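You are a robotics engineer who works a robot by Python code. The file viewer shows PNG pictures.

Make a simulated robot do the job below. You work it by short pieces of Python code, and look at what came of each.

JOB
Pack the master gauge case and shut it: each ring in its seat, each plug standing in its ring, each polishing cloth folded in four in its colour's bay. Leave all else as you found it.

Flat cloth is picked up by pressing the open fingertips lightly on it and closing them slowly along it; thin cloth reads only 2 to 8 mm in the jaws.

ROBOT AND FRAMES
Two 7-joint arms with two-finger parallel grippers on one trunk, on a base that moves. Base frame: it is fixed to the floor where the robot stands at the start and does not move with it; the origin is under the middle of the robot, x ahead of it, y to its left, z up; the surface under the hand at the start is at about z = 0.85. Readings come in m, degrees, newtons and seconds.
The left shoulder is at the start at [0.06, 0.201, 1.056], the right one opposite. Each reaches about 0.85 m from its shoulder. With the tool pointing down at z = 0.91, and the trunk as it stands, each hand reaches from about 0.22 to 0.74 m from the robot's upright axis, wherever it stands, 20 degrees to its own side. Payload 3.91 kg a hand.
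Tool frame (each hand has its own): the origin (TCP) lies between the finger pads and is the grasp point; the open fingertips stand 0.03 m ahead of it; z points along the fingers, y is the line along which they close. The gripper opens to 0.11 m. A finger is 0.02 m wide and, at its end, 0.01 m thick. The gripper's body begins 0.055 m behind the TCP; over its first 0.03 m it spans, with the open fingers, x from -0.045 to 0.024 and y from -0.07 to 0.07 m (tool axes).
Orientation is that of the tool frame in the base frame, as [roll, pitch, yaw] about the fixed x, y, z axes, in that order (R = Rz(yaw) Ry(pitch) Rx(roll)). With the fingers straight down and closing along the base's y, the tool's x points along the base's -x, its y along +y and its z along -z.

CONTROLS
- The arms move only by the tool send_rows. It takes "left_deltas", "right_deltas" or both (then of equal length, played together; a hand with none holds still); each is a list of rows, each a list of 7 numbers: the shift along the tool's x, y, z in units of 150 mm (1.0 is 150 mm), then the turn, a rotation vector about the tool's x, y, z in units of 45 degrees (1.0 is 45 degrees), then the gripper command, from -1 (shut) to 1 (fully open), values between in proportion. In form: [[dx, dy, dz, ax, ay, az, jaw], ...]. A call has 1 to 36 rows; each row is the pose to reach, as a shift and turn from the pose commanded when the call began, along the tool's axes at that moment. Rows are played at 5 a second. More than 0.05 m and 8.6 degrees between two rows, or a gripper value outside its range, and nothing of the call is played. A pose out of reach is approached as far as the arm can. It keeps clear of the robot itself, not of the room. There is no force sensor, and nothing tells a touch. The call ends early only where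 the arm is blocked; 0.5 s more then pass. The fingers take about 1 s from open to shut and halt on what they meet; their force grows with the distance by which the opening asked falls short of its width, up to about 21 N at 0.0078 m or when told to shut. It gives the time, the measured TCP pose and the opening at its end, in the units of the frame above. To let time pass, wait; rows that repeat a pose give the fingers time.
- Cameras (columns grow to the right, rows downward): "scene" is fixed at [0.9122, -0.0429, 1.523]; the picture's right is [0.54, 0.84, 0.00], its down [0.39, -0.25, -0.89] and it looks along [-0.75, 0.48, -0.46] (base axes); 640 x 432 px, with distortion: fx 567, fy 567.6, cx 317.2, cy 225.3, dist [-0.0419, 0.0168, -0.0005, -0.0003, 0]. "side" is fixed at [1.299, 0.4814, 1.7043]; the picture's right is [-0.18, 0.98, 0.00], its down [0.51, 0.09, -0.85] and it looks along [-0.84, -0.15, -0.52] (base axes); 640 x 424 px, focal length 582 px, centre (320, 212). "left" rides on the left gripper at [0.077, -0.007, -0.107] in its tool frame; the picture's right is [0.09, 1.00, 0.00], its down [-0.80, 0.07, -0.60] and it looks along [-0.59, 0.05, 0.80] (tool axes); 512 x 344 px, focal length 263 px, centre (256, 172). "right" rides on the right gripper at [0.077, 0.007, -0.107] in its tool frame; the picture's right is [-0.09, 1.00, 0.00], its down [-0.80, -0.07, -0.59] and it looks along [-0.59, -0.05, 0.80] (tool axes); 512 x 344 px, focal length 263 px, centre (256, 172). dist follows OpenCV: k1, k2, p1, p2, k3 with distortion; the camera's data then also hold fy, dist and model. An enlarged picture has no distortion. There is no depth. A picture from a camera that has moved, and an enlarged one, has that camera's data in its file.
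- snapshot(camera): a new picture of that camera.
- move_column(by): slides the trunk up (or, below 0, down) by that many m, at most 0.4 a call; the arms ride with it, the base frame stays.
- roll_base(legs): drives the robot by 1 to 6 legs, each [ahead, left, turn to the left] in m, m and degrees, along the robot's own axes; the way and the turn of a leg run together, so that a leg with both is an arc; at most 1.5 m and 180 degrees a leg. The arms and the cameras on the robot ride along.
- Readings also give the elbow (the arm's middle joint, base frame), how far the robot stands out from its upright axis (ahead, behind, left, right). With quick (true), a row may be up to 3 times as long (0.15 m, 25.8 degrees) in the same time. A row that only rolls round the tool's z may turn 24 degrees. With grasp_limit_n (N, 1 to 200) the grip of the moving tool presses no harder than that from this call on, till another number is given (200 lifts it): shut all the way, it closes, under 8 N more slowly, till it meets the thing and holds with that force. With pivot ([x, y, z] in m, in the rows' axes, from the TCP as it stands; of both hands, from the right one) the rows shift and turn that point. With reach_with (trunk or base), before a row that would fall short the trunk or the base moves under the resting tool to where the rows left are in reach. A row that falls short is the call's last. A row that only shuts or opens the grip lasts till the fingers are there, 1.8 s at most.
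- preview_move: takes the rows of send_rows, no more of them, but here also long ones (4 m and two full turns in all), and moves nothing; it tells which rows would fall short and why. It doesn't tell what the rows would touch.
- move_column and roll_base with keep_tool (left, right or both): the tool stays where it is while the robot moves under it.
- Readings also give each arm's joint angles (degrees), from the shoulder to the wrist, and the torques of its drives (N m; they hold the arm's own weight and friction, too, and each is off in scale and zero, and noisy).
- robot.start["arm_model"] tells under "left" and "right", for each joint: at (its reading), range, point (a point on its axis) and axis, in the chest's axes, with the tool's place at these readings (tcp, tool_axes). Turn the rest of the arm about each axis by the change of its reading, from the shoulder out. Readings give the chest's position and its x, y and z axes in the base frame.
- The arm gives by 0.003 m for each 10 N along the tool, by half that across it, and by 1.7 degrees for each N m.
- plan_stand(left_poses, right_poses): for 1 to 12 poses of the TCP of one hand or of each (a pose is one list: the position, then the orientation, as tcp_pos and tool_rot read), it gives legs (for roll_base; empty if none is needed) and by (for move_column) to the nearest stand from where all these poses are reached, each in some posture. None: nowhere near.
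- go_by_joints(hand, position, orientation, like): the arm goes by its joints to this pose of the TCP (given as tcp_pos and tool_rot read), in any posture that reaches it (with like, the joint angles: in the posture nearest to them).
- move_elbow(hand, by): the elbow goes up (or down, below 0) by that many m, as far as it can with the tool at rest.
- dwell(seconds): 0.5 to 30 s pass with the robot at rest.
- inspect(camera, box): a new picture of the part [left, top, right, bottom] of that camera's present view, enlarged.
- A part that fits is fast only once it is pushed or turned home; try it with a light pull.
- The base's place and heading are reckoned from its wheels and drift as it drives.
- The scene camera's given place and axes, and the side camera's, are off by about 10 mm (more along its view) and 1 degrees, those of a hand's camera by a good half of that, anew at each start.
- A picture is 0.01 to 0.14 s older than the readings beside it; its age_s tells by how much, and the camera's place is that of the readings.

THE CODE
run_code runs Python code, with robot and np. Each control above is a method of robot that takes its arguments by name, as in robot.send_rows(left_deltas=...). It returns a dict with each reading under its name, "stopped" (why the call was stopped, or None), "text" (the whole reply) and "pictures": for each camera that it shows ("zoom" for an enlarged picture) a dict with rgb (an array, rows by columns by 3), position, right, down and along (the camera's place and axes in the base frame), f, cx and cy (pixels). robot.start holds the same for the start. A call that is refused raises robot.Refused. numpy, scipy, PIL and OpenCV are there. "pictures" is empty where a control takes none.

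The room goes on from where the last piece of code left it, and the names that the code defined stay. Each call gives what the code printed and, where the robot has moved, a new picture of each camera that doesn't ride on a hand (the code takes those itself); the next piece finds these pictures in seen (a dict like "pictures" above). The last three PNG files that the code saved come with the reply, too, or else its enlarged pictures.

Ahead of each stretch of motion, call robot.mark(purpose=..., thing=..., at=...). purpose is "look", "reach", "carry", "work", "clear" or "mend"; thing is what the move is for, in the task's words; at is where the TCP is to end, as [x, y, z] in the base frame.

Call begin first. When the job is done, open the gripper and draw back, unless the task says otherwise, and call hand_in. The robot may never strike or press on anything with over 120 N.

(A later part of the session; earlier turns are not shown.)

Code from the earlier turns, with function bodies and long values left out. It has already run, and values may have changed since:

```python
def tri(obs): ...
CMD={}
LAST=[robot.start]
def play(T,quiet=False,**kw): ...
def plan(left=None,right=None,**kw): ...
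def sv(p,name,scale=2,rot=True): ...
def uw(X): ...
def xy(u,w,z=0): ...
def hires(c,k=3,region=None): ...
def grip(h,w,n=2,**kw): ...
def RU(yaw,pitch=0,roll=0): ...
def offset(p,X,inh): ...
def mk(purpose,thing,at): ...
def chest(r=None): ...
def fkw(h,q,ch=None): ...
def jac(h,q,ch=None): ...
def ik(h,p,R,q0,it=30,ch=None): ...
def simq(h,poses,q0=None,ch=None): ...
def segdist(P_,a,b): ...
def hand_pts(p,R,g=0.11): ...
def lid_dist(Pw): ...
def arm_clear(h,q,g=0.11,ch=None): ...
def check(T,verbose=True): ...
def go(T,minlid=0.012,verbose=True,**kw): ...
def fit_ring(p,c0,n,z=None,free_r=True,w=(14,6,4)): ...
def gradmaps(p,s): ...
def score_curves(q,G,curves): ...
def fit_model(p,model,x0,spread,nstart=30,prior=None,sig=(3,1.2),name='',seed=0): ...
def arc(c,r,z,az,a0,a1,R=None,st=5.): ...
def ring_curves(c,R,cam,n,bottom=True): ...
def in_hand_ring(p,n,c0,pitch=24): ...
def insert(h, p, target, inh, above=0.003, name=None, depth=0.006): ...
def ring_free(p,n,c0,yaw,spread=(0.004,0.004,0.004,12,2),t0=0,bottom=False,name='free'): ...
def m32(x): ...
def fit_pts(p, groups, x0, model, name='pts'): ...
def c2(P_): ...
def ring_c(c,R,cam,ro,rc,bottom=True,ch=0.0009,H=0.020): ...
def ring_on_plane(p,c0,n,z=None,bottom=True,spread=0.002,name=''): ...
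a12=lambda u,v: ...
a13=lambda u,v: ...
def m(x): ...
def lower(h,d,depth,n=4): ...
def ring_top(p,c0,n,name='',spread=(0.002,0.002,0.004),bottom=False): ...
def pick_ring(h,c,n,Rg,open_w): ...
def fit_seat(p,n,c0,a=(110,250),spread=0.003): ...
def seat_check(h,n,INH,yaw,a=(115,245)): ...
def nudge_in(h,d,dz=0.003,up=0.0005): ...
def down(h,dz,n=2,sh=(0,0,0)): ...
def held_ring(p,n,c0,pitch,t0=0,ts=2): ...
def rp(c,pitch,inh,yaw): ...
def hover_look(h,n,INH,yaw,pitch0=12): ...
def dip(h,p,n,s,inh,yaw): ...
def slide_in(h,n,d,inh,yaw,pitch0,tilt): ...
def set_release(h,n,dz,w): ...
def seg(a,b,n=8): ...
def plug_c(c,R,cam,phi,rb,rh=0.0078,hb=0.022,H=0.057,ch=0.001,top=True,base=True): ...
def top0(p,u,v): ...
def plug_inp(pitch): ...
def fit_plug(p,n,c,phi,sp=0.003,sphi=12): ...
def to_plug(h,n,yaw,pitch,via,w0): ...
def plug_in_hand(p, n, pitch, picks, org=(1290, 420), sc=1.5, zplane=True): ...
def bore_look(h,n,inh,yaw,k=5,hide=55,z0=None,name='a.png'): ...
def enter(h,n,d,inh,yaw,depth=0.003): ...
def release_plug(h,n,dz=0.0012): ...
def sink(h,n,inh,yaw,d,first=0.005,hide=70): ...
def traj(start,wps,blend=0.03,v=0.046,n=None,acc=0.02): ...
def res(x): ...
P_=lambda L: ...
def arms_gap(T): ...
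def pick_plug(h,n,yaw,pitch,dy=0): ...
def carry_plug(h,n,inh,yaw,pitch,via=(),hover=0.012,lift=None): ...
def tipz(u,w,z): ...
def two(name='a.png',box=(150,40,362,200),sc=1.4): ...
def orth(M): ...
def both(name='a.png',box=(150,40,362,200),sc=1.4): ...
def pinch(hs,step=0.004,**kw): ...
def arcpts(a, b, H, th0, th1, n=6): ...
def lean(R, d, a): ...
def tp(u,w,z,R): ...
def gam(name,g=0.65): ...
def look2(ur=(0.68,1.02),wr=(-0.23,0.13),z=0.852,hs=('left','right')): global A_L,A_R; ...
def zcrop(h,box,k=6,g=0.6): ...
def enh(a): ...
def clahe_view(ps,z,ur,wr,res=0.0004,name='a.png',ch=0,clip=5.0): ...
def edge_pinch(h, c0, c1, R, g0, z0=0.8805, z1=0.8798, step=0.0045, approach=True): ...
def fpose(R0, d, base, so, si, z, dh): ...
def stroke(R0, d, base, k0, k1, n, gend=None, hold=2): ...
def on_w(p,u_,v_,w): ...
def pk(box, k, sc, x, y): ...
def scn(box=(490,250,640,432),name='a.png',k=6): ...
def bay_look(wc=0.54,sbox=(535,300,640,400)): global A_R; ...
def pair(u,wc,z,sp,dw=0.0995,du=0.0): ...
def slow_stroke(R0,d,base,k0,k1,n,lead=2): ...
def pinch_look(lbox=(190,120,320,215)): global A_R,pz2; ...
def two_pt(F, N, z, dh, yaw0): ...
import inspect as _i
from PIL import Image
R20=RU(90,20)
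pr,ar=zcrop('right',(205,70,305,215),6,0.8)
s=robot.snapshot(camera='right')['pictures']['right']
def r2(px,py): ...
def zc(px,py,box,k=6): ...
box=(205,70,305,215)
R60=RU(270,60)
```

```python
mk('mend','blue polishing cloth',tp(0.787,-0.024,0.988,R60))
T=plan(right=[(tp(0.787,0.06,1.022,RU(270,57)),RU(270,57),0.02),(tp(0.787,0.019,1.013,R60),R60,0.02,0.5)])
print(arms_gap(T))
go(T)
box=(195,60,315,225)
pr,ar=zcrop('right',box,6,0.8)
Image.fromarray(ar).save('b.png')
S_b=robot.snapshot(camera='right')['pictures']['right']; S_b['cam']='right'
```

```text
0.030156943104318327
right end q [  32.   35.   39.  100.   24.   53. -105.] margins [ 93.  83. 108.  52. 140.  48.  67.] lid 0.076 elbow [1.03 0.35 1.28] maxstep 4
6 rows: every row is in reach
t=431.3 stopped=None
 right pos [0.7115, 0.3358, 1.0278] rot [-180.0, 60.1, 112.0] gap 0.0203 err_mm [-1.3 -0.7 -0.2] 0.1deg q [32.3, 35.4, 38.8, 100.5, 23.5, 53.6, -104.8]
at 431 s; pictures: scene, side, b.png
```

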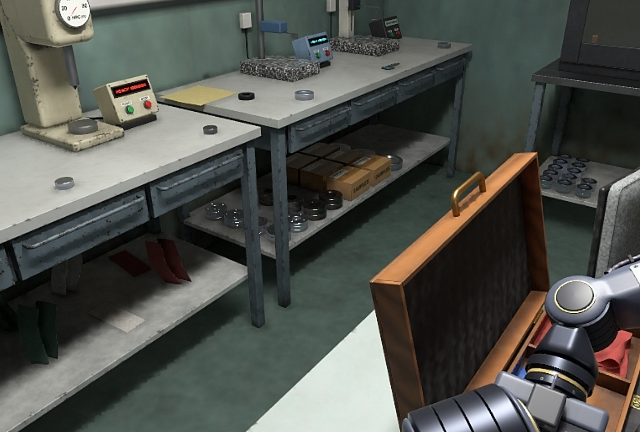

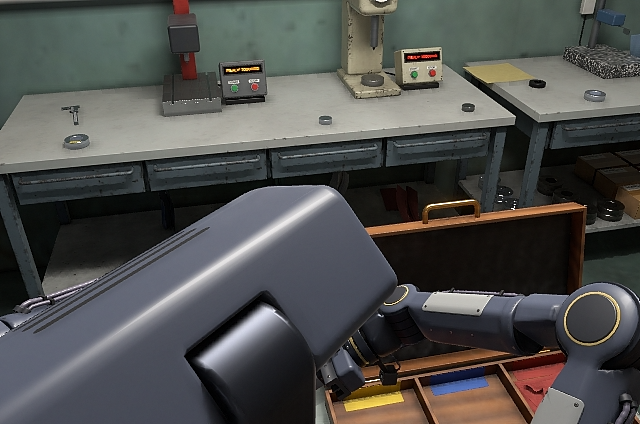

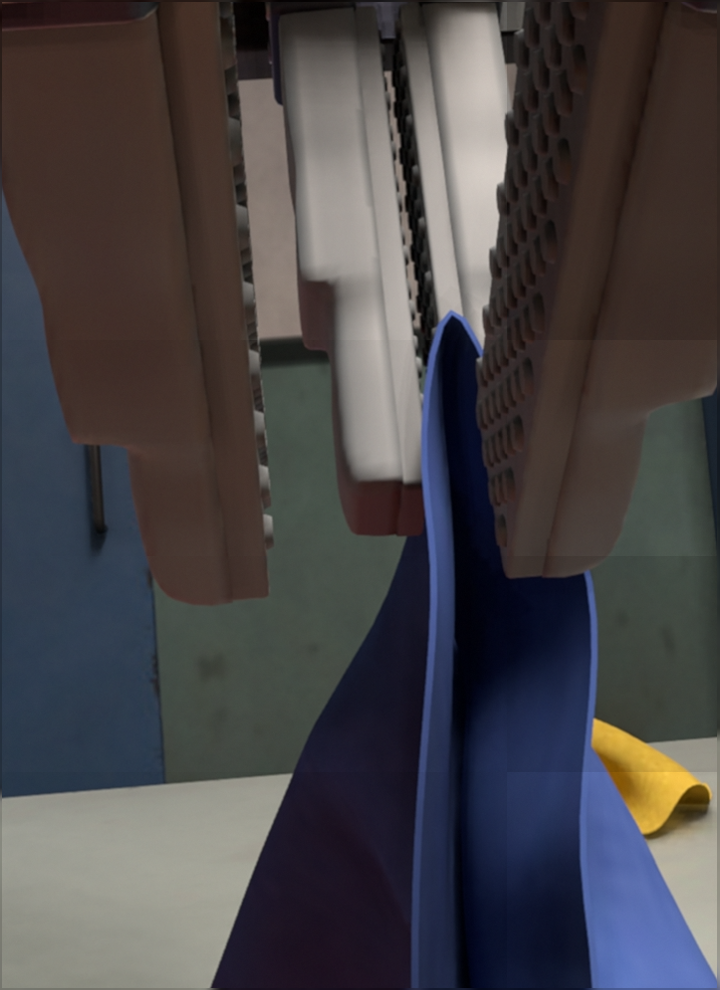

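```python
box2=(215,0,300,110)
pr2,ar2=zcrop('right',box2,6,0.8)
Image.fromarray(ar2).save('a.png')
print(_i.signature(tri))
for w in (0.0,-0.008,-0.016):
    print('w',w)
    for nm,pts in dict(apex=[(452,312)],long=[(428,400),(432,520),(433,640),(425,760),(417,900)],short=[(590,580),(593,660),(583,850),(590,980)],Ltip=[(350,480),(425,483)],Rtip=[(268,596),(508,577),(590,572)]).items():
        print(nm,[np.round(on_w(S_b,*zc(px,py,box),w),4).tolist() for px,py in pts])
```

```text
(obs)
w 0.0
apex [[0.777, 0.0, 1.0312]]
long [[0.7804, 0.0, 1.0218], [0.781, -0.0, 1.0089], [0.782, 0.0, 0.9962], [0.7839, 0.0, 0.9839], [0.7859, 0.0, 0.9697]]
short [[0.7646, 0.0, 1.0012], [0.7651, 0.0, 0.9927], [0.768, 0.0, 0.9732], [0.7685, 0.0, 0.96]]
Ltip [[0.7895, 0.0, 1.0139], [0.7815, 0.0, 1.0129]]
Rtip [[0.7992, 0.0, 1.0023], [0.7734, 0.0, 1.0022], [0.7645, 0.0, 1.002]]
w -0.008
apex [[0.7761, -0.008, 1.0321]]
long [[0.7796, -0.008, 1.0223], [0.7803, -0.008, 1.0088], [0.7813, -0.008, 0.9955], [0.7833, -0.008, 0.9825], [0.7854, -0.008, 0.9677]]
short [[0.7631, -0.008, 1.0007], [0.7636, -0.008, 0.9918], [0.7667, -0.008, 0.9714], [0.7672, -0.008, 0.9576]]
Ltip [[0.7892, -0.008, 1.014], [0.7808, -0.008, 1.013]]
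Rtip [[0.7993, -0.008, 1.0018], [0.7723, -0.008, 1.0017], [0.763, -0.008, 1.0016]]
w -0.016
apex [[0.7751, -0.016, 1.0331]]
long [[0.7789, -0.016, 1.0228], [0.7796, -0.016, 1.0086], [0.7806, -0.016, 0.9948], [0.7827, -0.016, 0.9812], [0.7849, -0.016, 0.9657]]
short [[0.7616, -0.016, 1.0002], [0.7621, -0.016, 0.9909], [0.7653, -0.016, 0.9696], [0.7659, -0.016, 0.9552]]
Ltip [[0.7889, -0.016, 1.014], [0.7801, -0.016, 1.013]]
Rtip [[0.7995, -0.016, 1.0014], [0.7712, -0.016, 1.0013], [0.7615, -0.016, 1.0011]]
at 431 s; pictures: a.png
```

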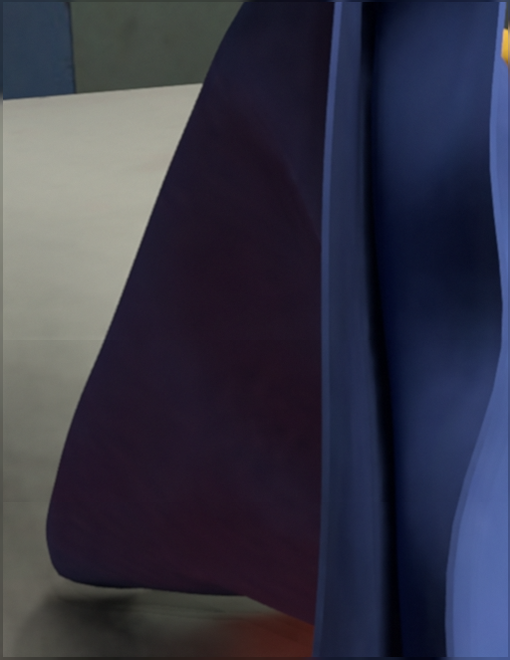

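```python
T=plan(right=[(tp(0.7875,0.0,0.999,R60),R60,0.02,0.4),(tp(0.7875,-0.024,0.987,R60),R60,0.02,0.3)])
print(arms_gap(T))
go(T,verbose=False)
box=(185,50,325,225)
pr,ar=zcrop('right',box,6,0.7)
Image.fromarray(ar).save('b.png')
```

```text
0.004984835332678108
t=432.4 stopped=None
 right pos [0.7303, 0.2984, 1.0014] rot [-180.0, 60.1, 112.0] gap 0.0203 err_mm [ 0.9  1.6 -0.6] 0.1deg q [27.8, 40.2, 38.5, 102.6, 23.2, 45.3, -104.7]
at 433 s; pictures: scene, side, b.png
```

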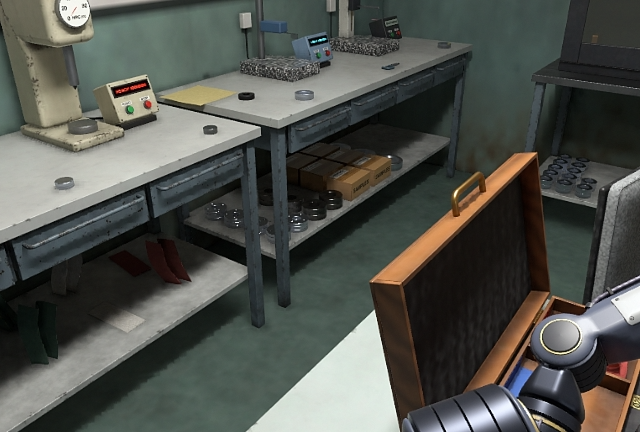

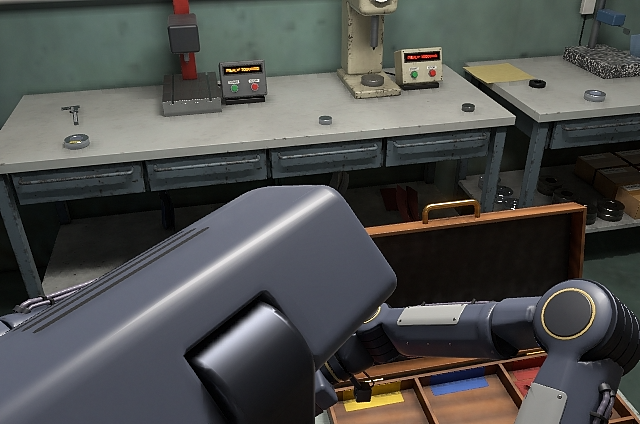

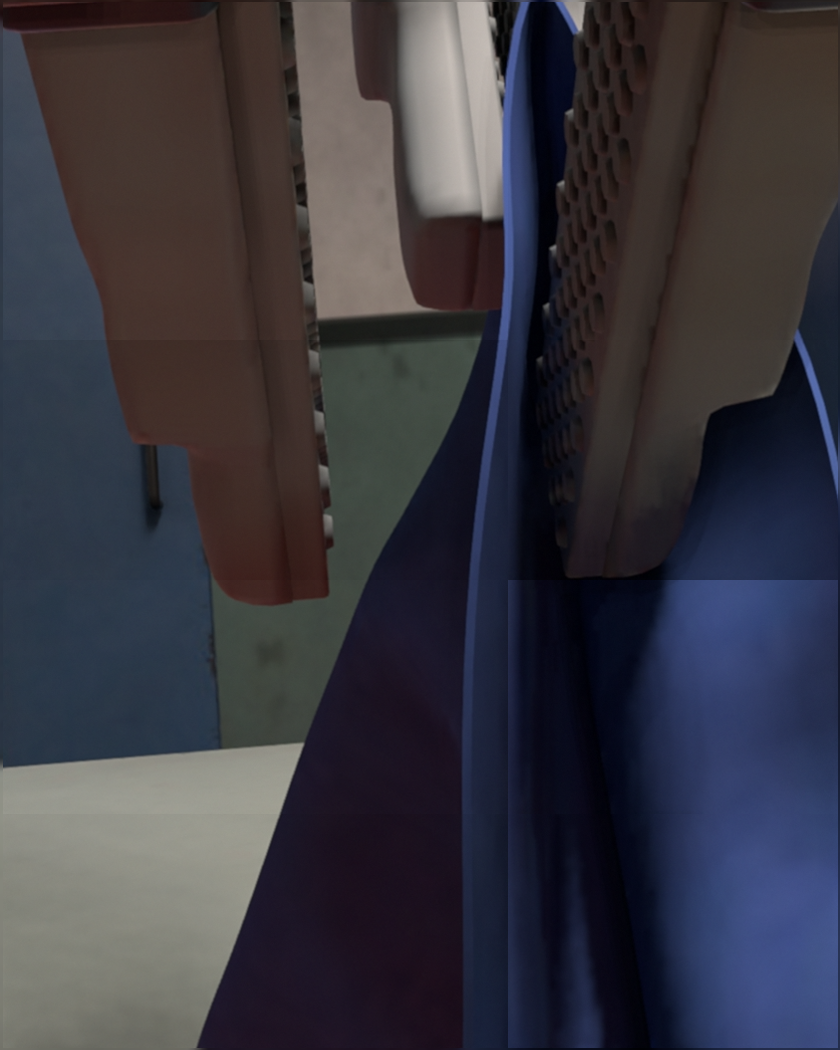

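```python
T={'right':[(tp(0.7875,-0.024,0.987,R60),R60,0.012),(tp(0.785,-0.024,0.987,R60),R60,0.005),(tp(0.7825,-0.024,0.987,R60),R60,0.0),(tp(0.781,-0.024,0.987,R60),R60,0.0)]}
play(T)
box=(185,40,325,225)
pr,ar=zcrop('right',box,5,0.7)
Image.fromarray(ar).save('b.png')
pl,al=zcrop('left',(190,60,330,200),5,0.7)
Image.fromarray(al).save('a.png')
```

```text
t=433.8 stopped=None
 right pos [0.7239, 0.2943, 1.0022] rot [179.6, 60.2, 111.8] gap 0.0016 err_mm [ 0.5 -0.1  0.2] 0.3deg q [27.2, 40.9, 38.1, 101.1, 22.8, 46.0, -104.1]
at 434 s; pictures: scene, side, b.png, a.png
```

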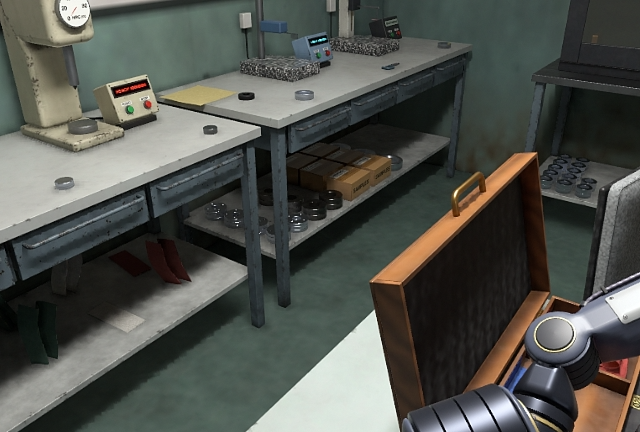

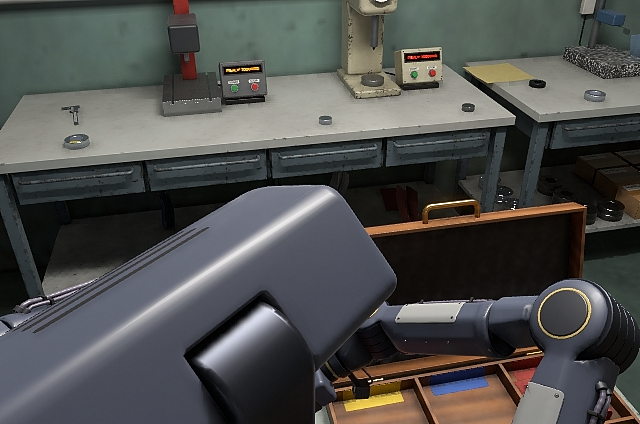

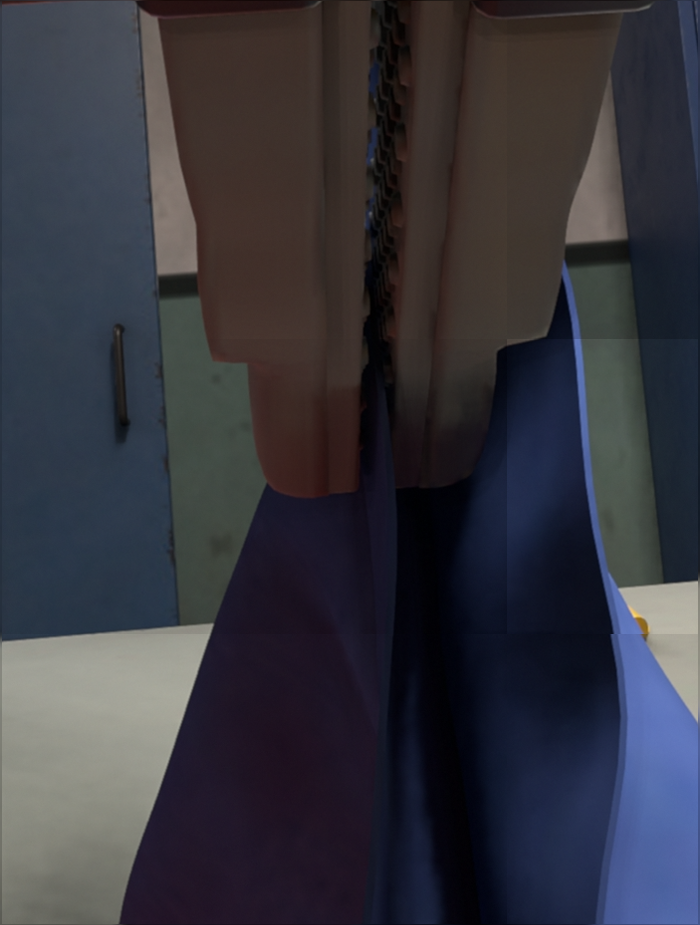

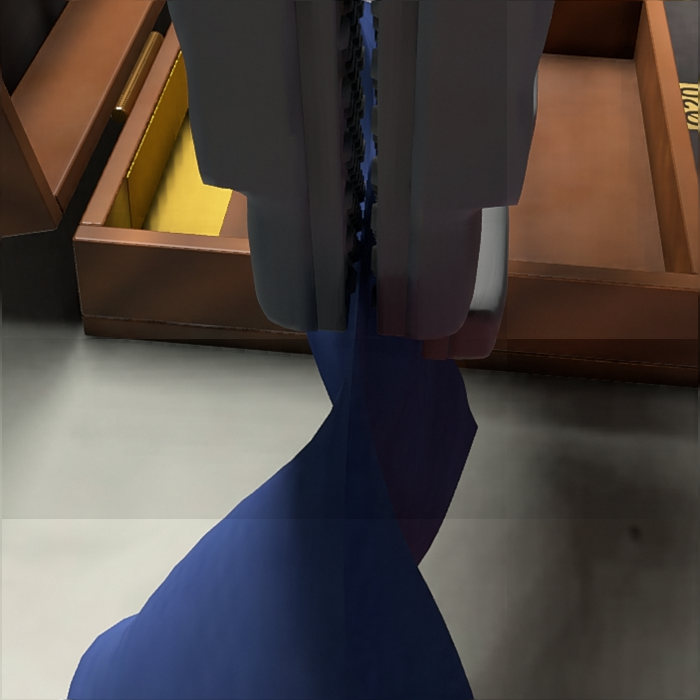

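```python
grip('left',0.055,2)
pl=hires('left',2); pr=hires('right',2)
sv(pl,'a.png',1); sv(pr,'b.png',1)
print(LAST[0].keys() if hasattr(LAST[0],'keys') else '')
```

```text
t=435.3 stopped=None
 left pos [0.737, 0.2483, 1.0381] rot [-179.7, 20.0, -67.9] gap 0.0550 err_mm [ 1.5 -0.1 -0.1] 0.3deg q [1.8, 36.7, 36.9, 89.7, -24.4, 61.5, -47.3]
dict_keys(['stopped', 'text', 'clock', 'left_tcp_pos', 'left_tool_rot', 'left_finger_gap', 'left_joint angles', 'left_joint torques', 'left_elbow', 'right_tcp_pos', 'right_tool_rot', 'right_finger_gap', 'right_joint angles', 'right_joint torques', 'right_elbow', "left joints allow a turn about the tool's z of", 'trunk travel left (down, up)', 'robot x, y, heading', 'stands out', 'chest position', 'chest axes', 'pictures'])
at 435 s; pictures: scene, side, a.png, b.png
```

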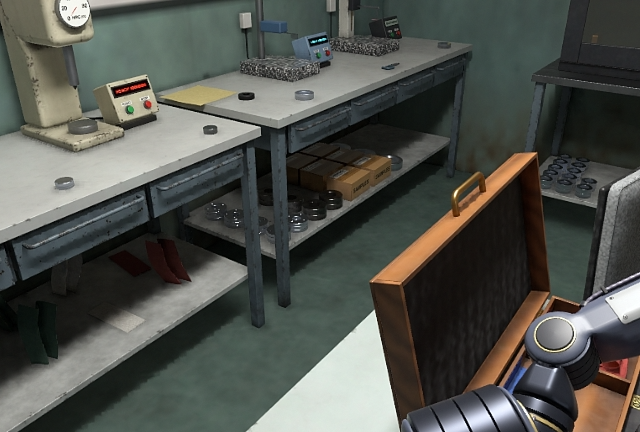

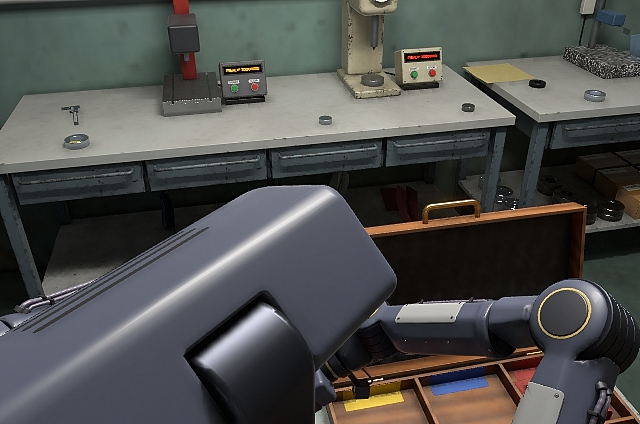

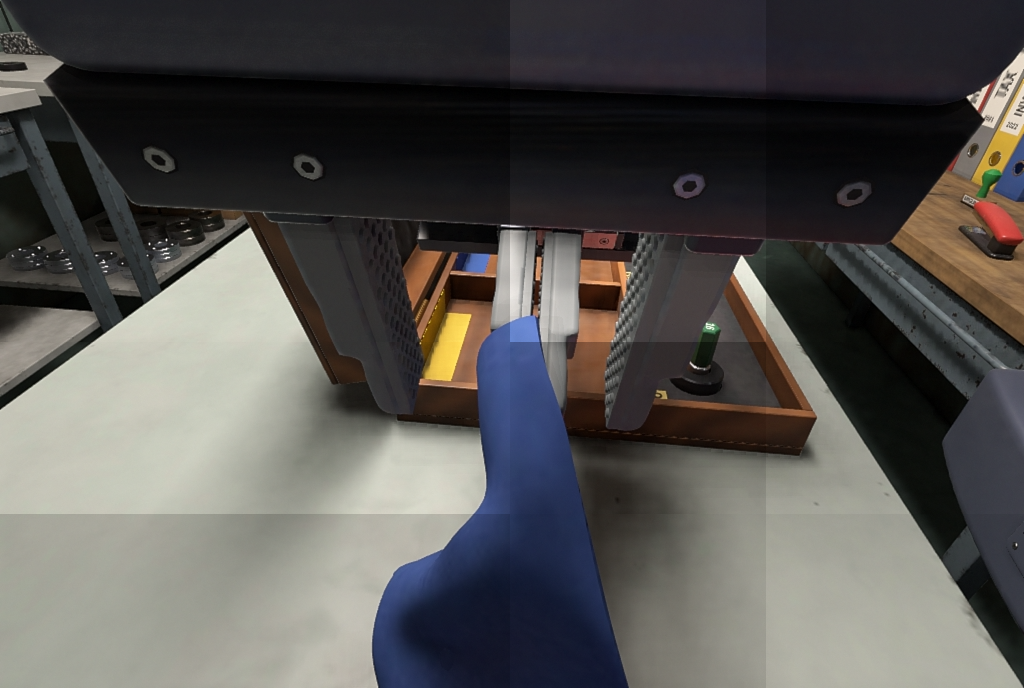

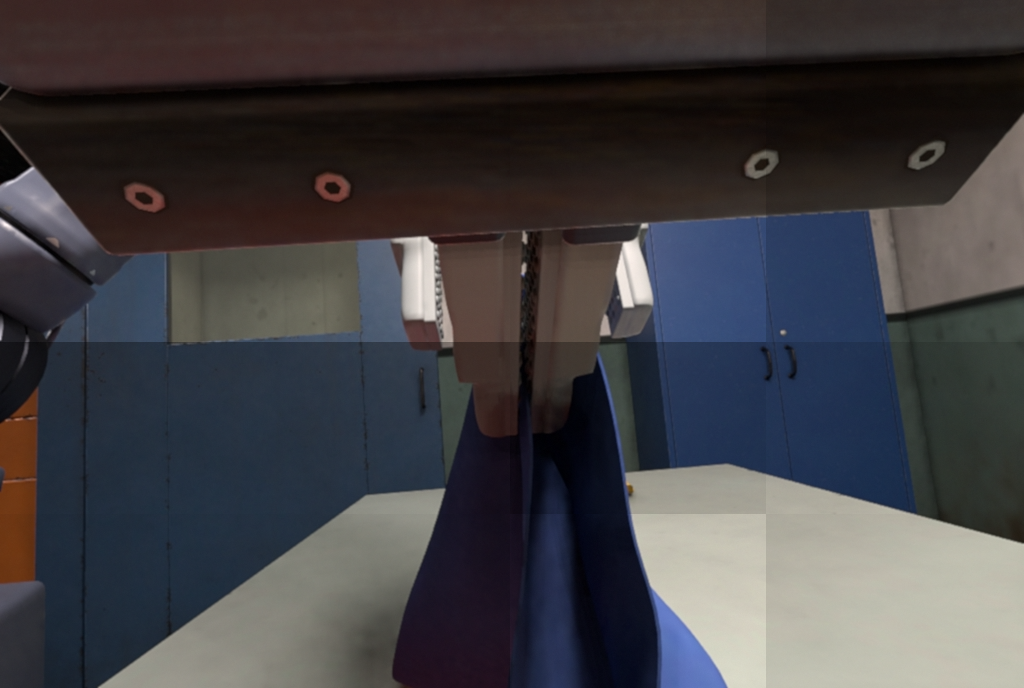

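```python
T=plan(left=[(tp(0.776,-0.042,0.99,R20),R20,0.05,0.4),(tp(0.776,-0.041,0.965,R20),R20,0.042,0.3)])
print(arms_gap(T))
go(T,verbose=False)
pl=hires('left',2); pr=hires('right',2)
sv(pl,'a.png',1); sv(pr,'b.png',1)
```

```text
0.006294210000725755
t=436.6 stopped=None
 left pos [0.7391, 0.2417, 0.9929] rot [-179.7, 20.0, -67.9] gap 0.0422 err_mm [ 0.4 -1.5 -0.3] 0.3deg q [4.4, 39.8, 36.3, 93.7, -27.6, 55.4, -47.2]
at 437 s; pictures: scene, side, a.png, b.png
```

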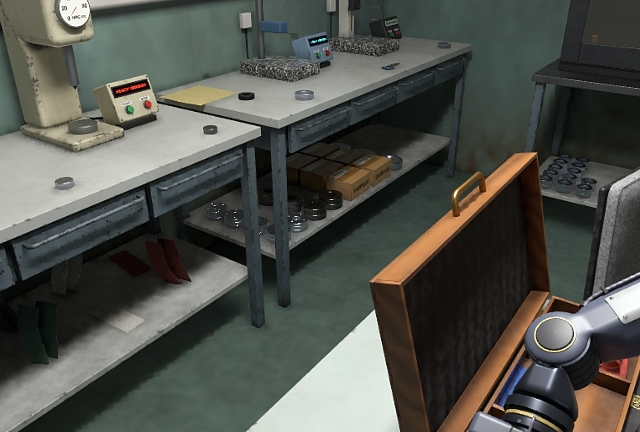

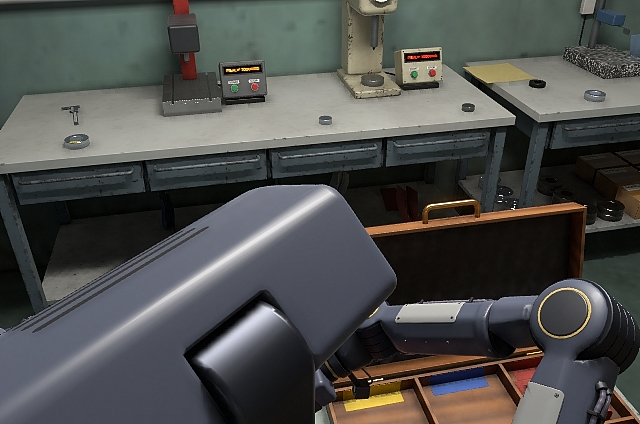

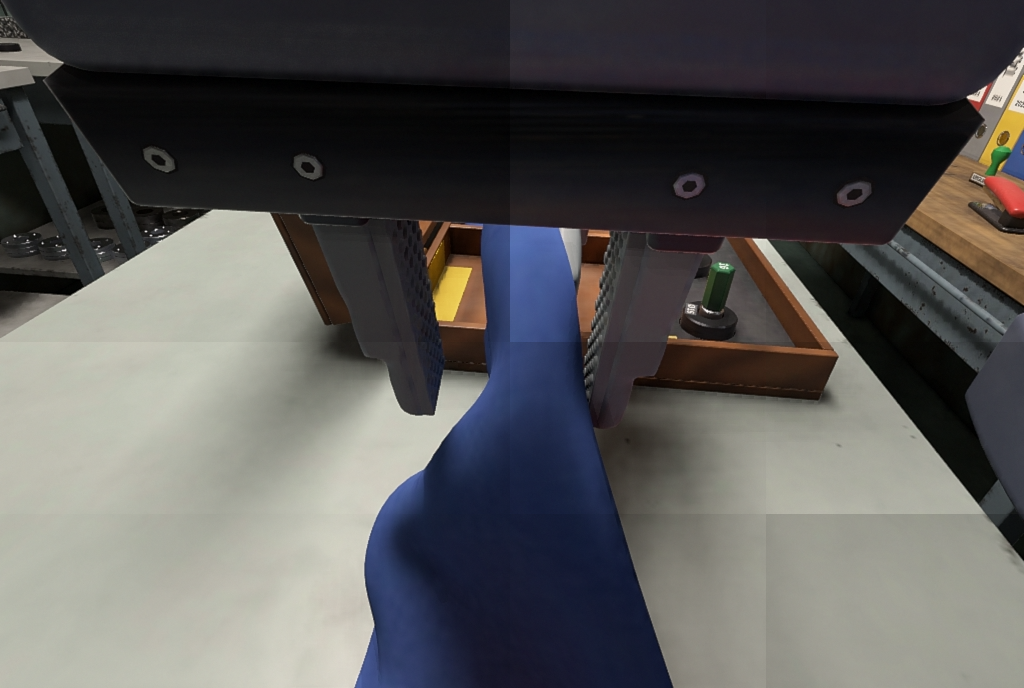

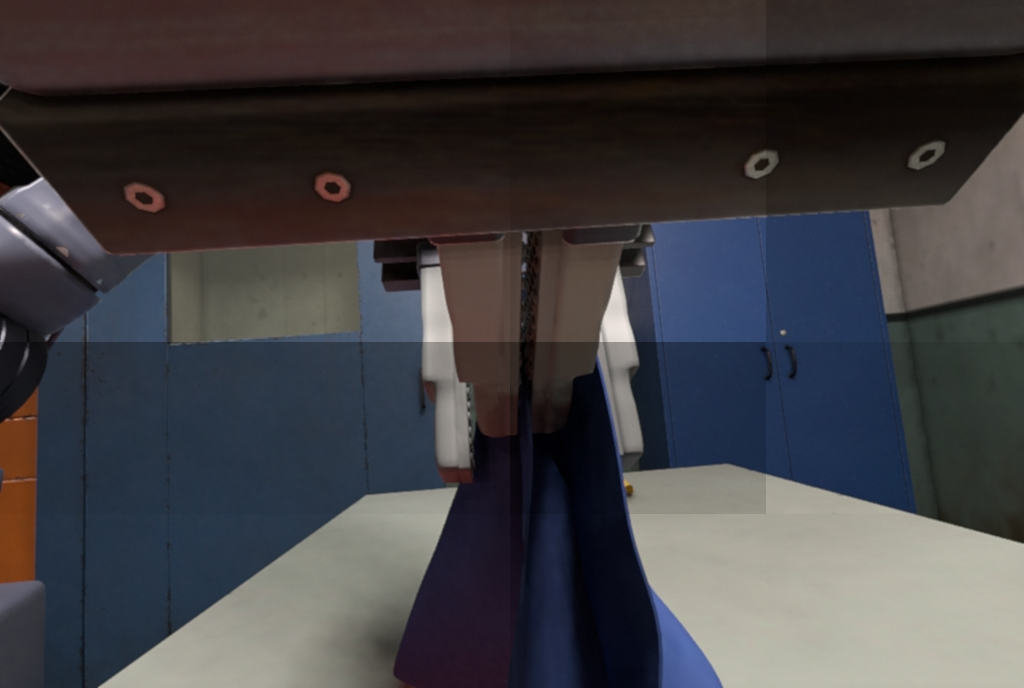

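```python
T={'left':[(tp(0.779,-0.041,0.965,R20),R20,0.028),(tp(0.780,-0.041,0.965,R20),R20,0.016),(tp(0.780,-0.041,0.965,R20),R20,0.006),(tp(0.780,-0.041,0.965,R20),R20,0.0)]}
play(T)
print(LAST[0]['right_finger_gap'])
pl=hires('left',2); pr=hires('right',2)
sv(pl,'a.png',1); sv(pr,'b.png',1)
```

```text
t=443.1 stopped=None
 left pos [0.7421, 0.2435, 0.9931] rot [-179.8, 20.3, -68.1] gap 0.0024 err_mm [-0.3 -1.2 -0.1] 0.4deg q [4.6, 39.3, 36.6, 94.7, -27.4, 54.8, -47.2]
0.0016
at 444 s; pictures: scene, side, a.png, b.png
```

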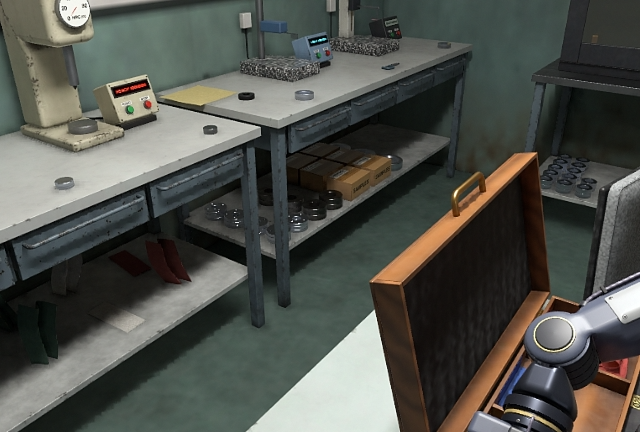

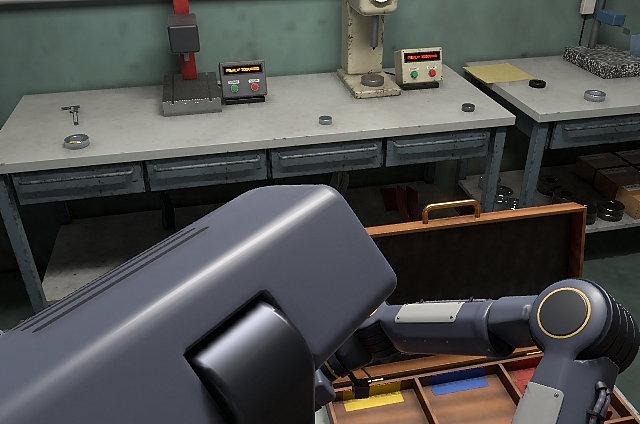

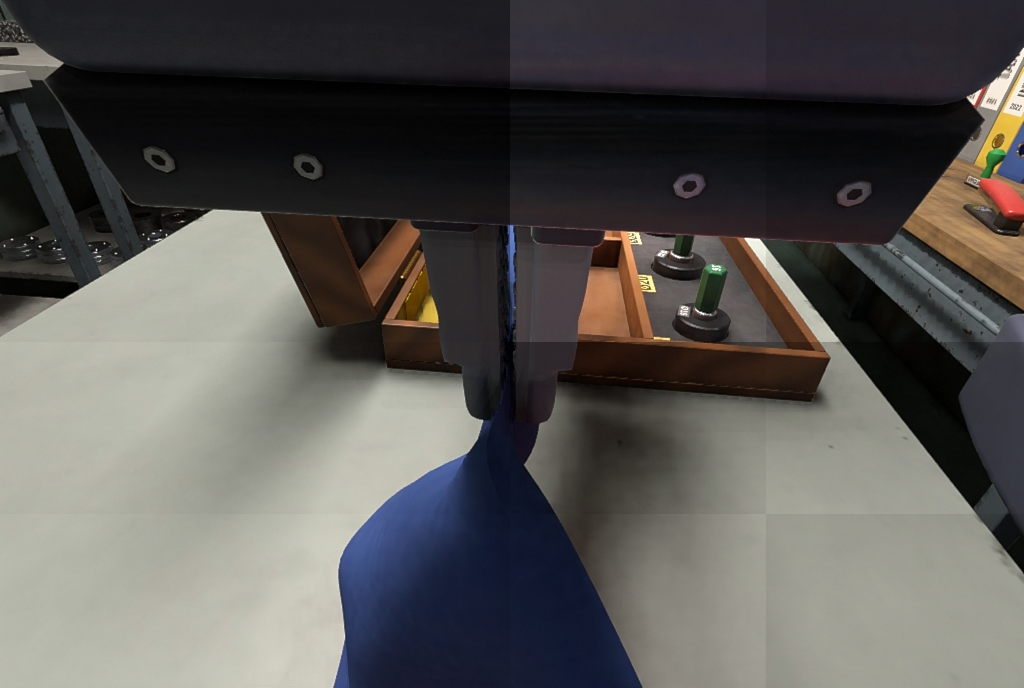

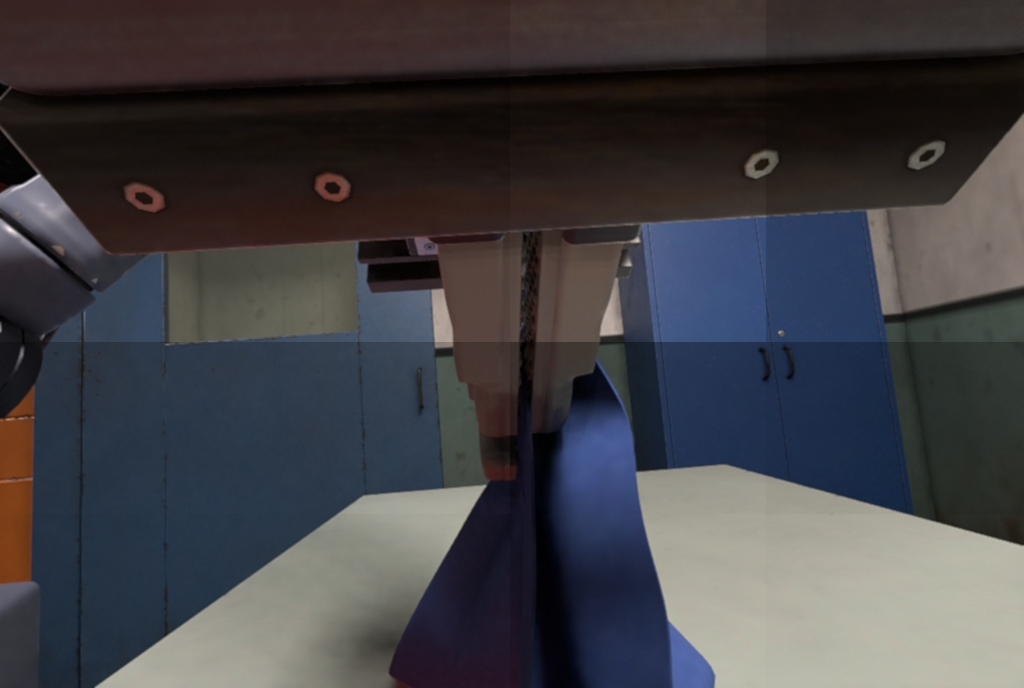

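```python
T={'right':[(tp(0.784,-0.024,0.987,R60),R60,0.012),(tp(0.787,-0.024,0.987,R60),R60,0.016),(tp(0.787,-0.023,0.9875,R60),R60,0.016),(tp(0.787,-0.014,0.992,R60),R60,0.016),(tp(0.786,-0.002,0.998,R60),R60,0.016),(tp(0.785,0.014,1.003,R60),R60,0.018),(tp(0.782,0.032,1.003,R60),R60,0.04),(tp(0.78,0.045,1.0,R60),R60,0.06),(tp(0.78,0.05,0.998,R60),R60,0.07)]}
L0=CMD['left']
T['left']=[L0]*6+[(tp(0.78,-0.041,z,R20),R20,0.0) for z in (0.975,0.99,1.0)]
print(arms_gap(T)); go(T,verbose=False)
box=(185,0,325,215)
pr,ar=zcrop('right',box,5,0.8)
Image.fromarray(ar).save('b.png')
S_c=robot.snapshot(camera='right')['pictures']['right']; S_c['cam']='right'
```

```text
0.002937471782166132
t=445.9 stopped=None
 right pos [0.6943, 0.3628, 1.0139] rot [179.7, 60.2, 111.6] gap 0.0697 err_mm [-0.4  0.2  0.9] 0.3deg q [35.8, 37.0, 38.0, 98.0, 21.9, 56.9, -107.0]
 left pos [0.7416, 0.2429, 1.0297] rot [179.9, 20.0, -67.8] gap 0.0024 err_mm [-0.8 -1.8  1.5] 0.3deg q [3.4, 36.6, 37.8, 91.8, -25.4, 59.8, -46.9]
at 446 s; pictures: scene, side, b.png
```

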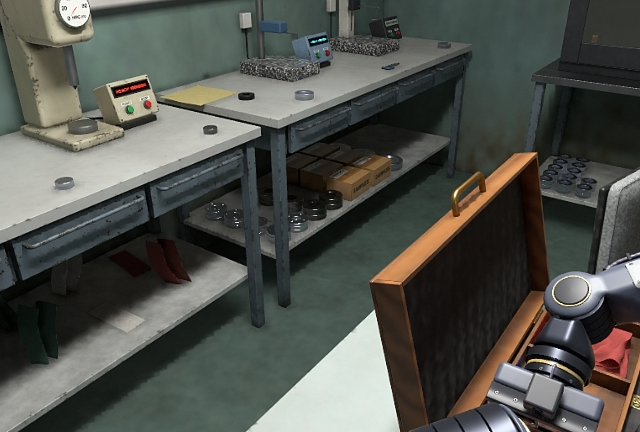

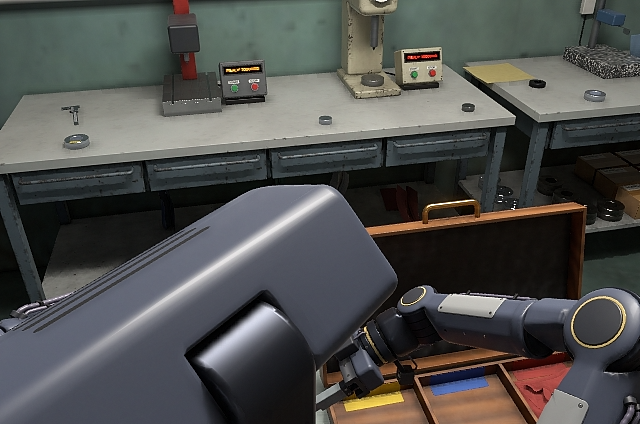

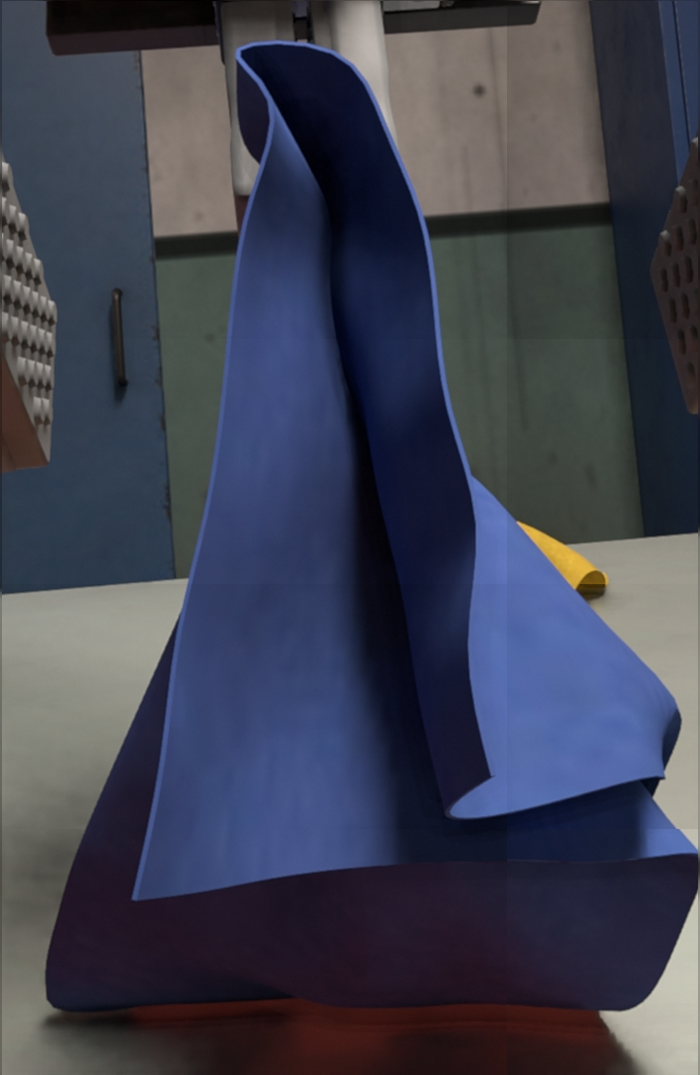

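```python
for w in (0.01,-0.005,-0.02):
    print('w',w)
    for nm,pts in dict(apex=[(290,43)],long=[(240,50),(270,115),(238,270),(215,480),(180,640),(135,899)],short=[(360,70),(420,220),(442,380),(475,530),(470,650),(492,776)]).items():
        P=np.array([on_w(S_c,*zc(px,py,box,5),w) for px,py in pts])
        print(nm,np.round(P[:,[0,2]],4).tolist(), np.round(np.linalg.norm(np.diff(P,axis=0),axis=1).sum(),4))
```

```text
w 0.01
apex [[0.7844, 1.0479]] 0.0
long [[0.7918, 1.0474], [0.7881, 1.0373], [0.7944, 1.0149], [0.7998, 0.9853], [0.8061, 0.9638], [0.8145, 0.9301]] 0.1212
short [[0.7743, 1.0431], [0.7674, 1.0202], [0.7662, 0.9968], [0.7634, 0.9752], [0.7656, 0.9588], [0.7641, 0.9415]] 0.1031
w -0.005
apex [[0.784, 1.0517]] 0.0
long [[0.792, 1.0511], [0.788, 1.0403], [0.7948, 1.0161], [0.8006, 0.9842], [0.8075, 0.961], [0.8164, 0.9247]] 0.1307
short [[0.7731, 1.0466], [0.7656, 1.0218], [0.7644, 0.9965], [0.7614, 0.9733], [0.7638, 0.9556], [0.7622, 0.9369]] 0.1112
w -0.02
apex [[0.7836, 1.0555]] 0.0
long [[0.7922, 1.0549], [0.7879, 1.0433], [0.7952, 1.0173], [0.8014, 0.9831], [0.8088, 0.9582], [0.8184, 0.9192]] 0.1403
short [[0.772, 1.05], [0.7639, 1.0234], [0.7626, 0.9963], [0.7593, 0.9714], [0.7619, 0.9523], [0.7602, 0.9324]] 0.1193
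at 446 s; pictures: none, as the robot has not moved
```

```python
R80=RU(270,80); R30=RU(90,30)
mk('reach','blue polishing cloth',tp(0.781,-0.027,0.99,R80))
T=plan(right=[(tp(0.781,0.022,0.998,R80),R80,0.066,0.6)],left=[(tp(0.78,-0.041,1.005,R30),R30,0.0,0.5)])
print(arms_gap(T)); go(T)
box=(165,0,345,225)
pr,ar=zcrop('right',box,4,0.8)
Image.fromarray(ar).save('b.png')
pl,al=zcrop('left',(170,60,350,225),4,0.7)
Image.fromarray(al).save('a.png')
S_d=robot.snapshot(camera='right')['pictures']['right']; S_d['cam']='right'
```

```text
0.05160938735552619
left end q [ 13.  36.  43.  95. -19.  53. -55.] margins [116.  81. 104.  57. 139.  56. 117.] lid 0.172 elbow [ 0.98 -0.38  1.3 ] maxstep 2
right end q [  43.   51.   45.   99.   32.   56. -120.] margins [ 86.  67. 102.  53. 132.  58.  52.] lid 0.062 elbow [1.01 0.4  1.2 ] maxstep 3
6 rows: every row is in reach
t=447.8 stopped=None
 left pos [0.7443, 0.2411, 1.0301] rot [-179.7, 29.9, -67.6] gap 0.0024 err_mm [ 0.1  0.8 -0.9] 0.4deg q [12.6, 36.0, 43.0, 95.3, -18.5, 53.3, -54.3]
 right pos [0.7059, 0.3407, 1.003] rot [180.0, 79.9, 111.8] gap 0.0657 err_mm [ 1.1  0.3 -0.2] 0.2deg q [42.8, 49.7, 43.9, 99.4, 32.7, 56.8, -120.7]
at 448 s; pictures: scene, side, b.png, a.png
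```

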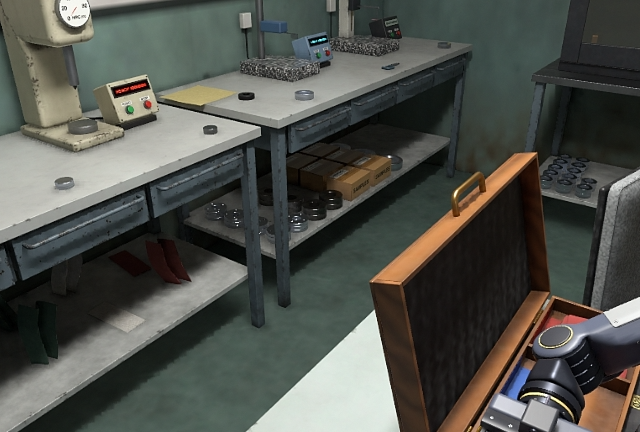

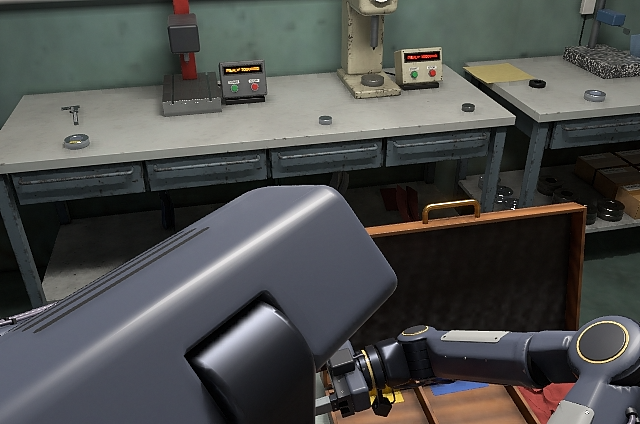

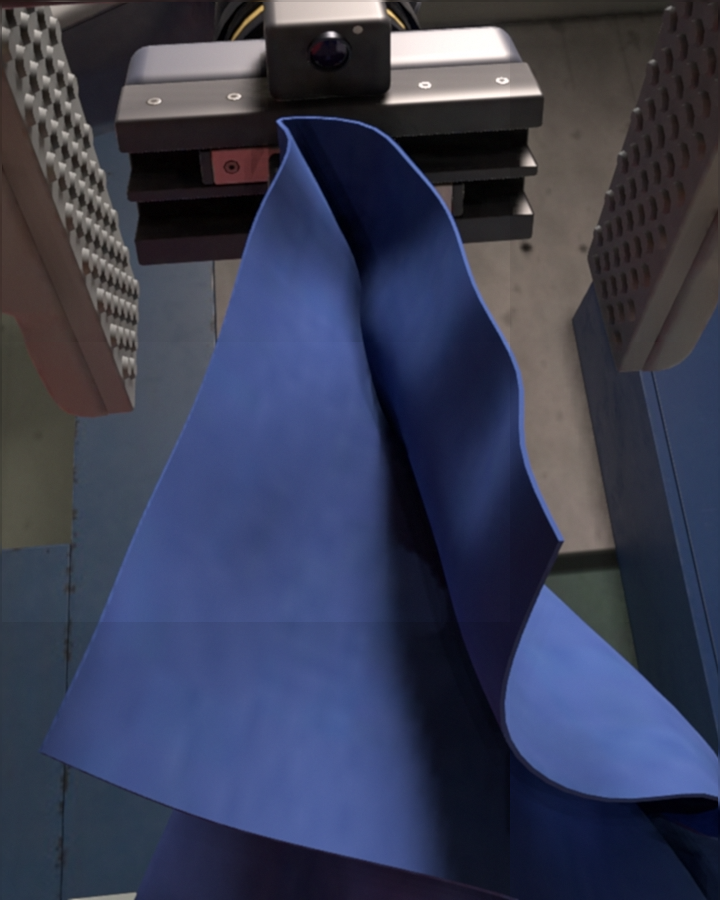

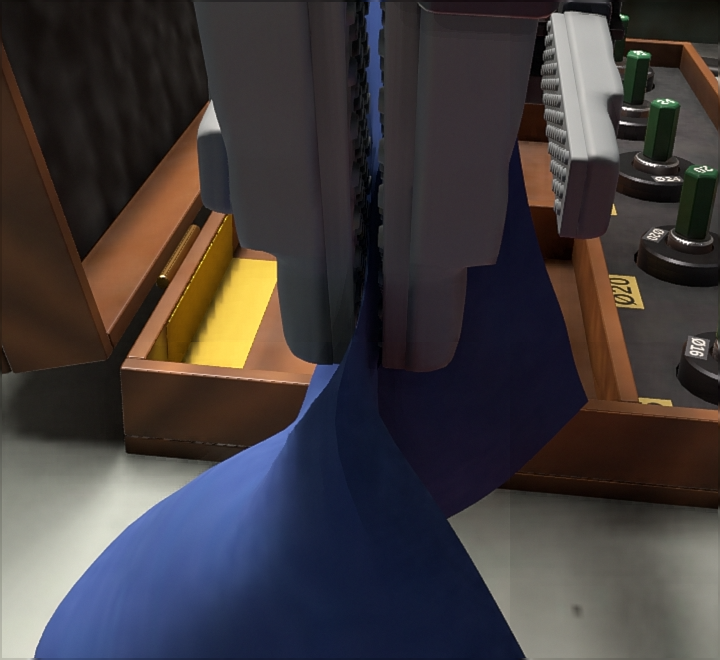

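```python
S_e=robot.snapshot(camera='left')['pictures']['left']; S_e['cam']='left'
def ray(s,u_,v_):
    a=on_w(s,u_,v_,0.0); b=on_w(s,u_,v_,0.05); d=(b-a)/np.linalg.norm(b-a); return a,d
def tri2(r1,r2):
    A=np.zeros((3,3)); B=np.zeros(3)
    for a,d in (r1,r2):
        M=np.eye(3)-np.outer(d,d); A+=M; B+=M@a
    X=np.linalg.solve(A,B); e=np.linalg.norm(np.cross(X-r1[0],r1[1]))
    return np.round(X,4),round(2*e,4)
bR=(165,0,345,225); bL=(170,60,350,225)
print(tri2(ray(S_d,*zc(44,753,bR,4)),ray(S_e,*zc(586,401,bL,4))))
for w in (0.03,0.015,0.0,-0.015):
    print('w',w)
    for nm,pts in dict(apex=[(320,117)],long=[(285,150),(235,280),(185,430),(110,600),(44,753)],short=[(400,145),(455,225),(490,320),(520,400),(527,465),(561,543)]).items():
        P=np.array([on_w(S_d,*zc(px,py,bR,4),w) for px,py in pts])
        print(nm,np.round(P[:,[0,2]],4).tolist())
```

```text
Traceback (most recent call last):
  File "code199", line 4, in ray
    a=on_w(s,u_,v_,0.0); b=on_w(s,u_,v_,0.05); d=(b-a)/np.linalg.norm(b-a); return a,d
  File "code146", line 2, in on_w
    q=corr(p); X=bp(q,u_,v_,0.85); c=np.array(q['position']); a=uw(c); b=uw(X); t=(w-a[1])/(b[1]-a[1]); return a+(b-a)*t
  File "code15", line 10, in corr
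    q=dict(p); R=Rc(p); R2=R@Rot.from_rotvec(np.radians(x[3:])).as_matrix()
                 ~~^^^
  File "code14", line 3, in Rc
    def Rc(p): return np.stack([p['right'],p['down'],p['along']],1)
                      ~~~~~~~~^^^^^^^^^^^^^^^^^^^^^^^^^^^^^^^^^^^^^
RecursionError: maximum recursion depth exceeded
at 448 s; pictures: none, as the robot has not moved
```

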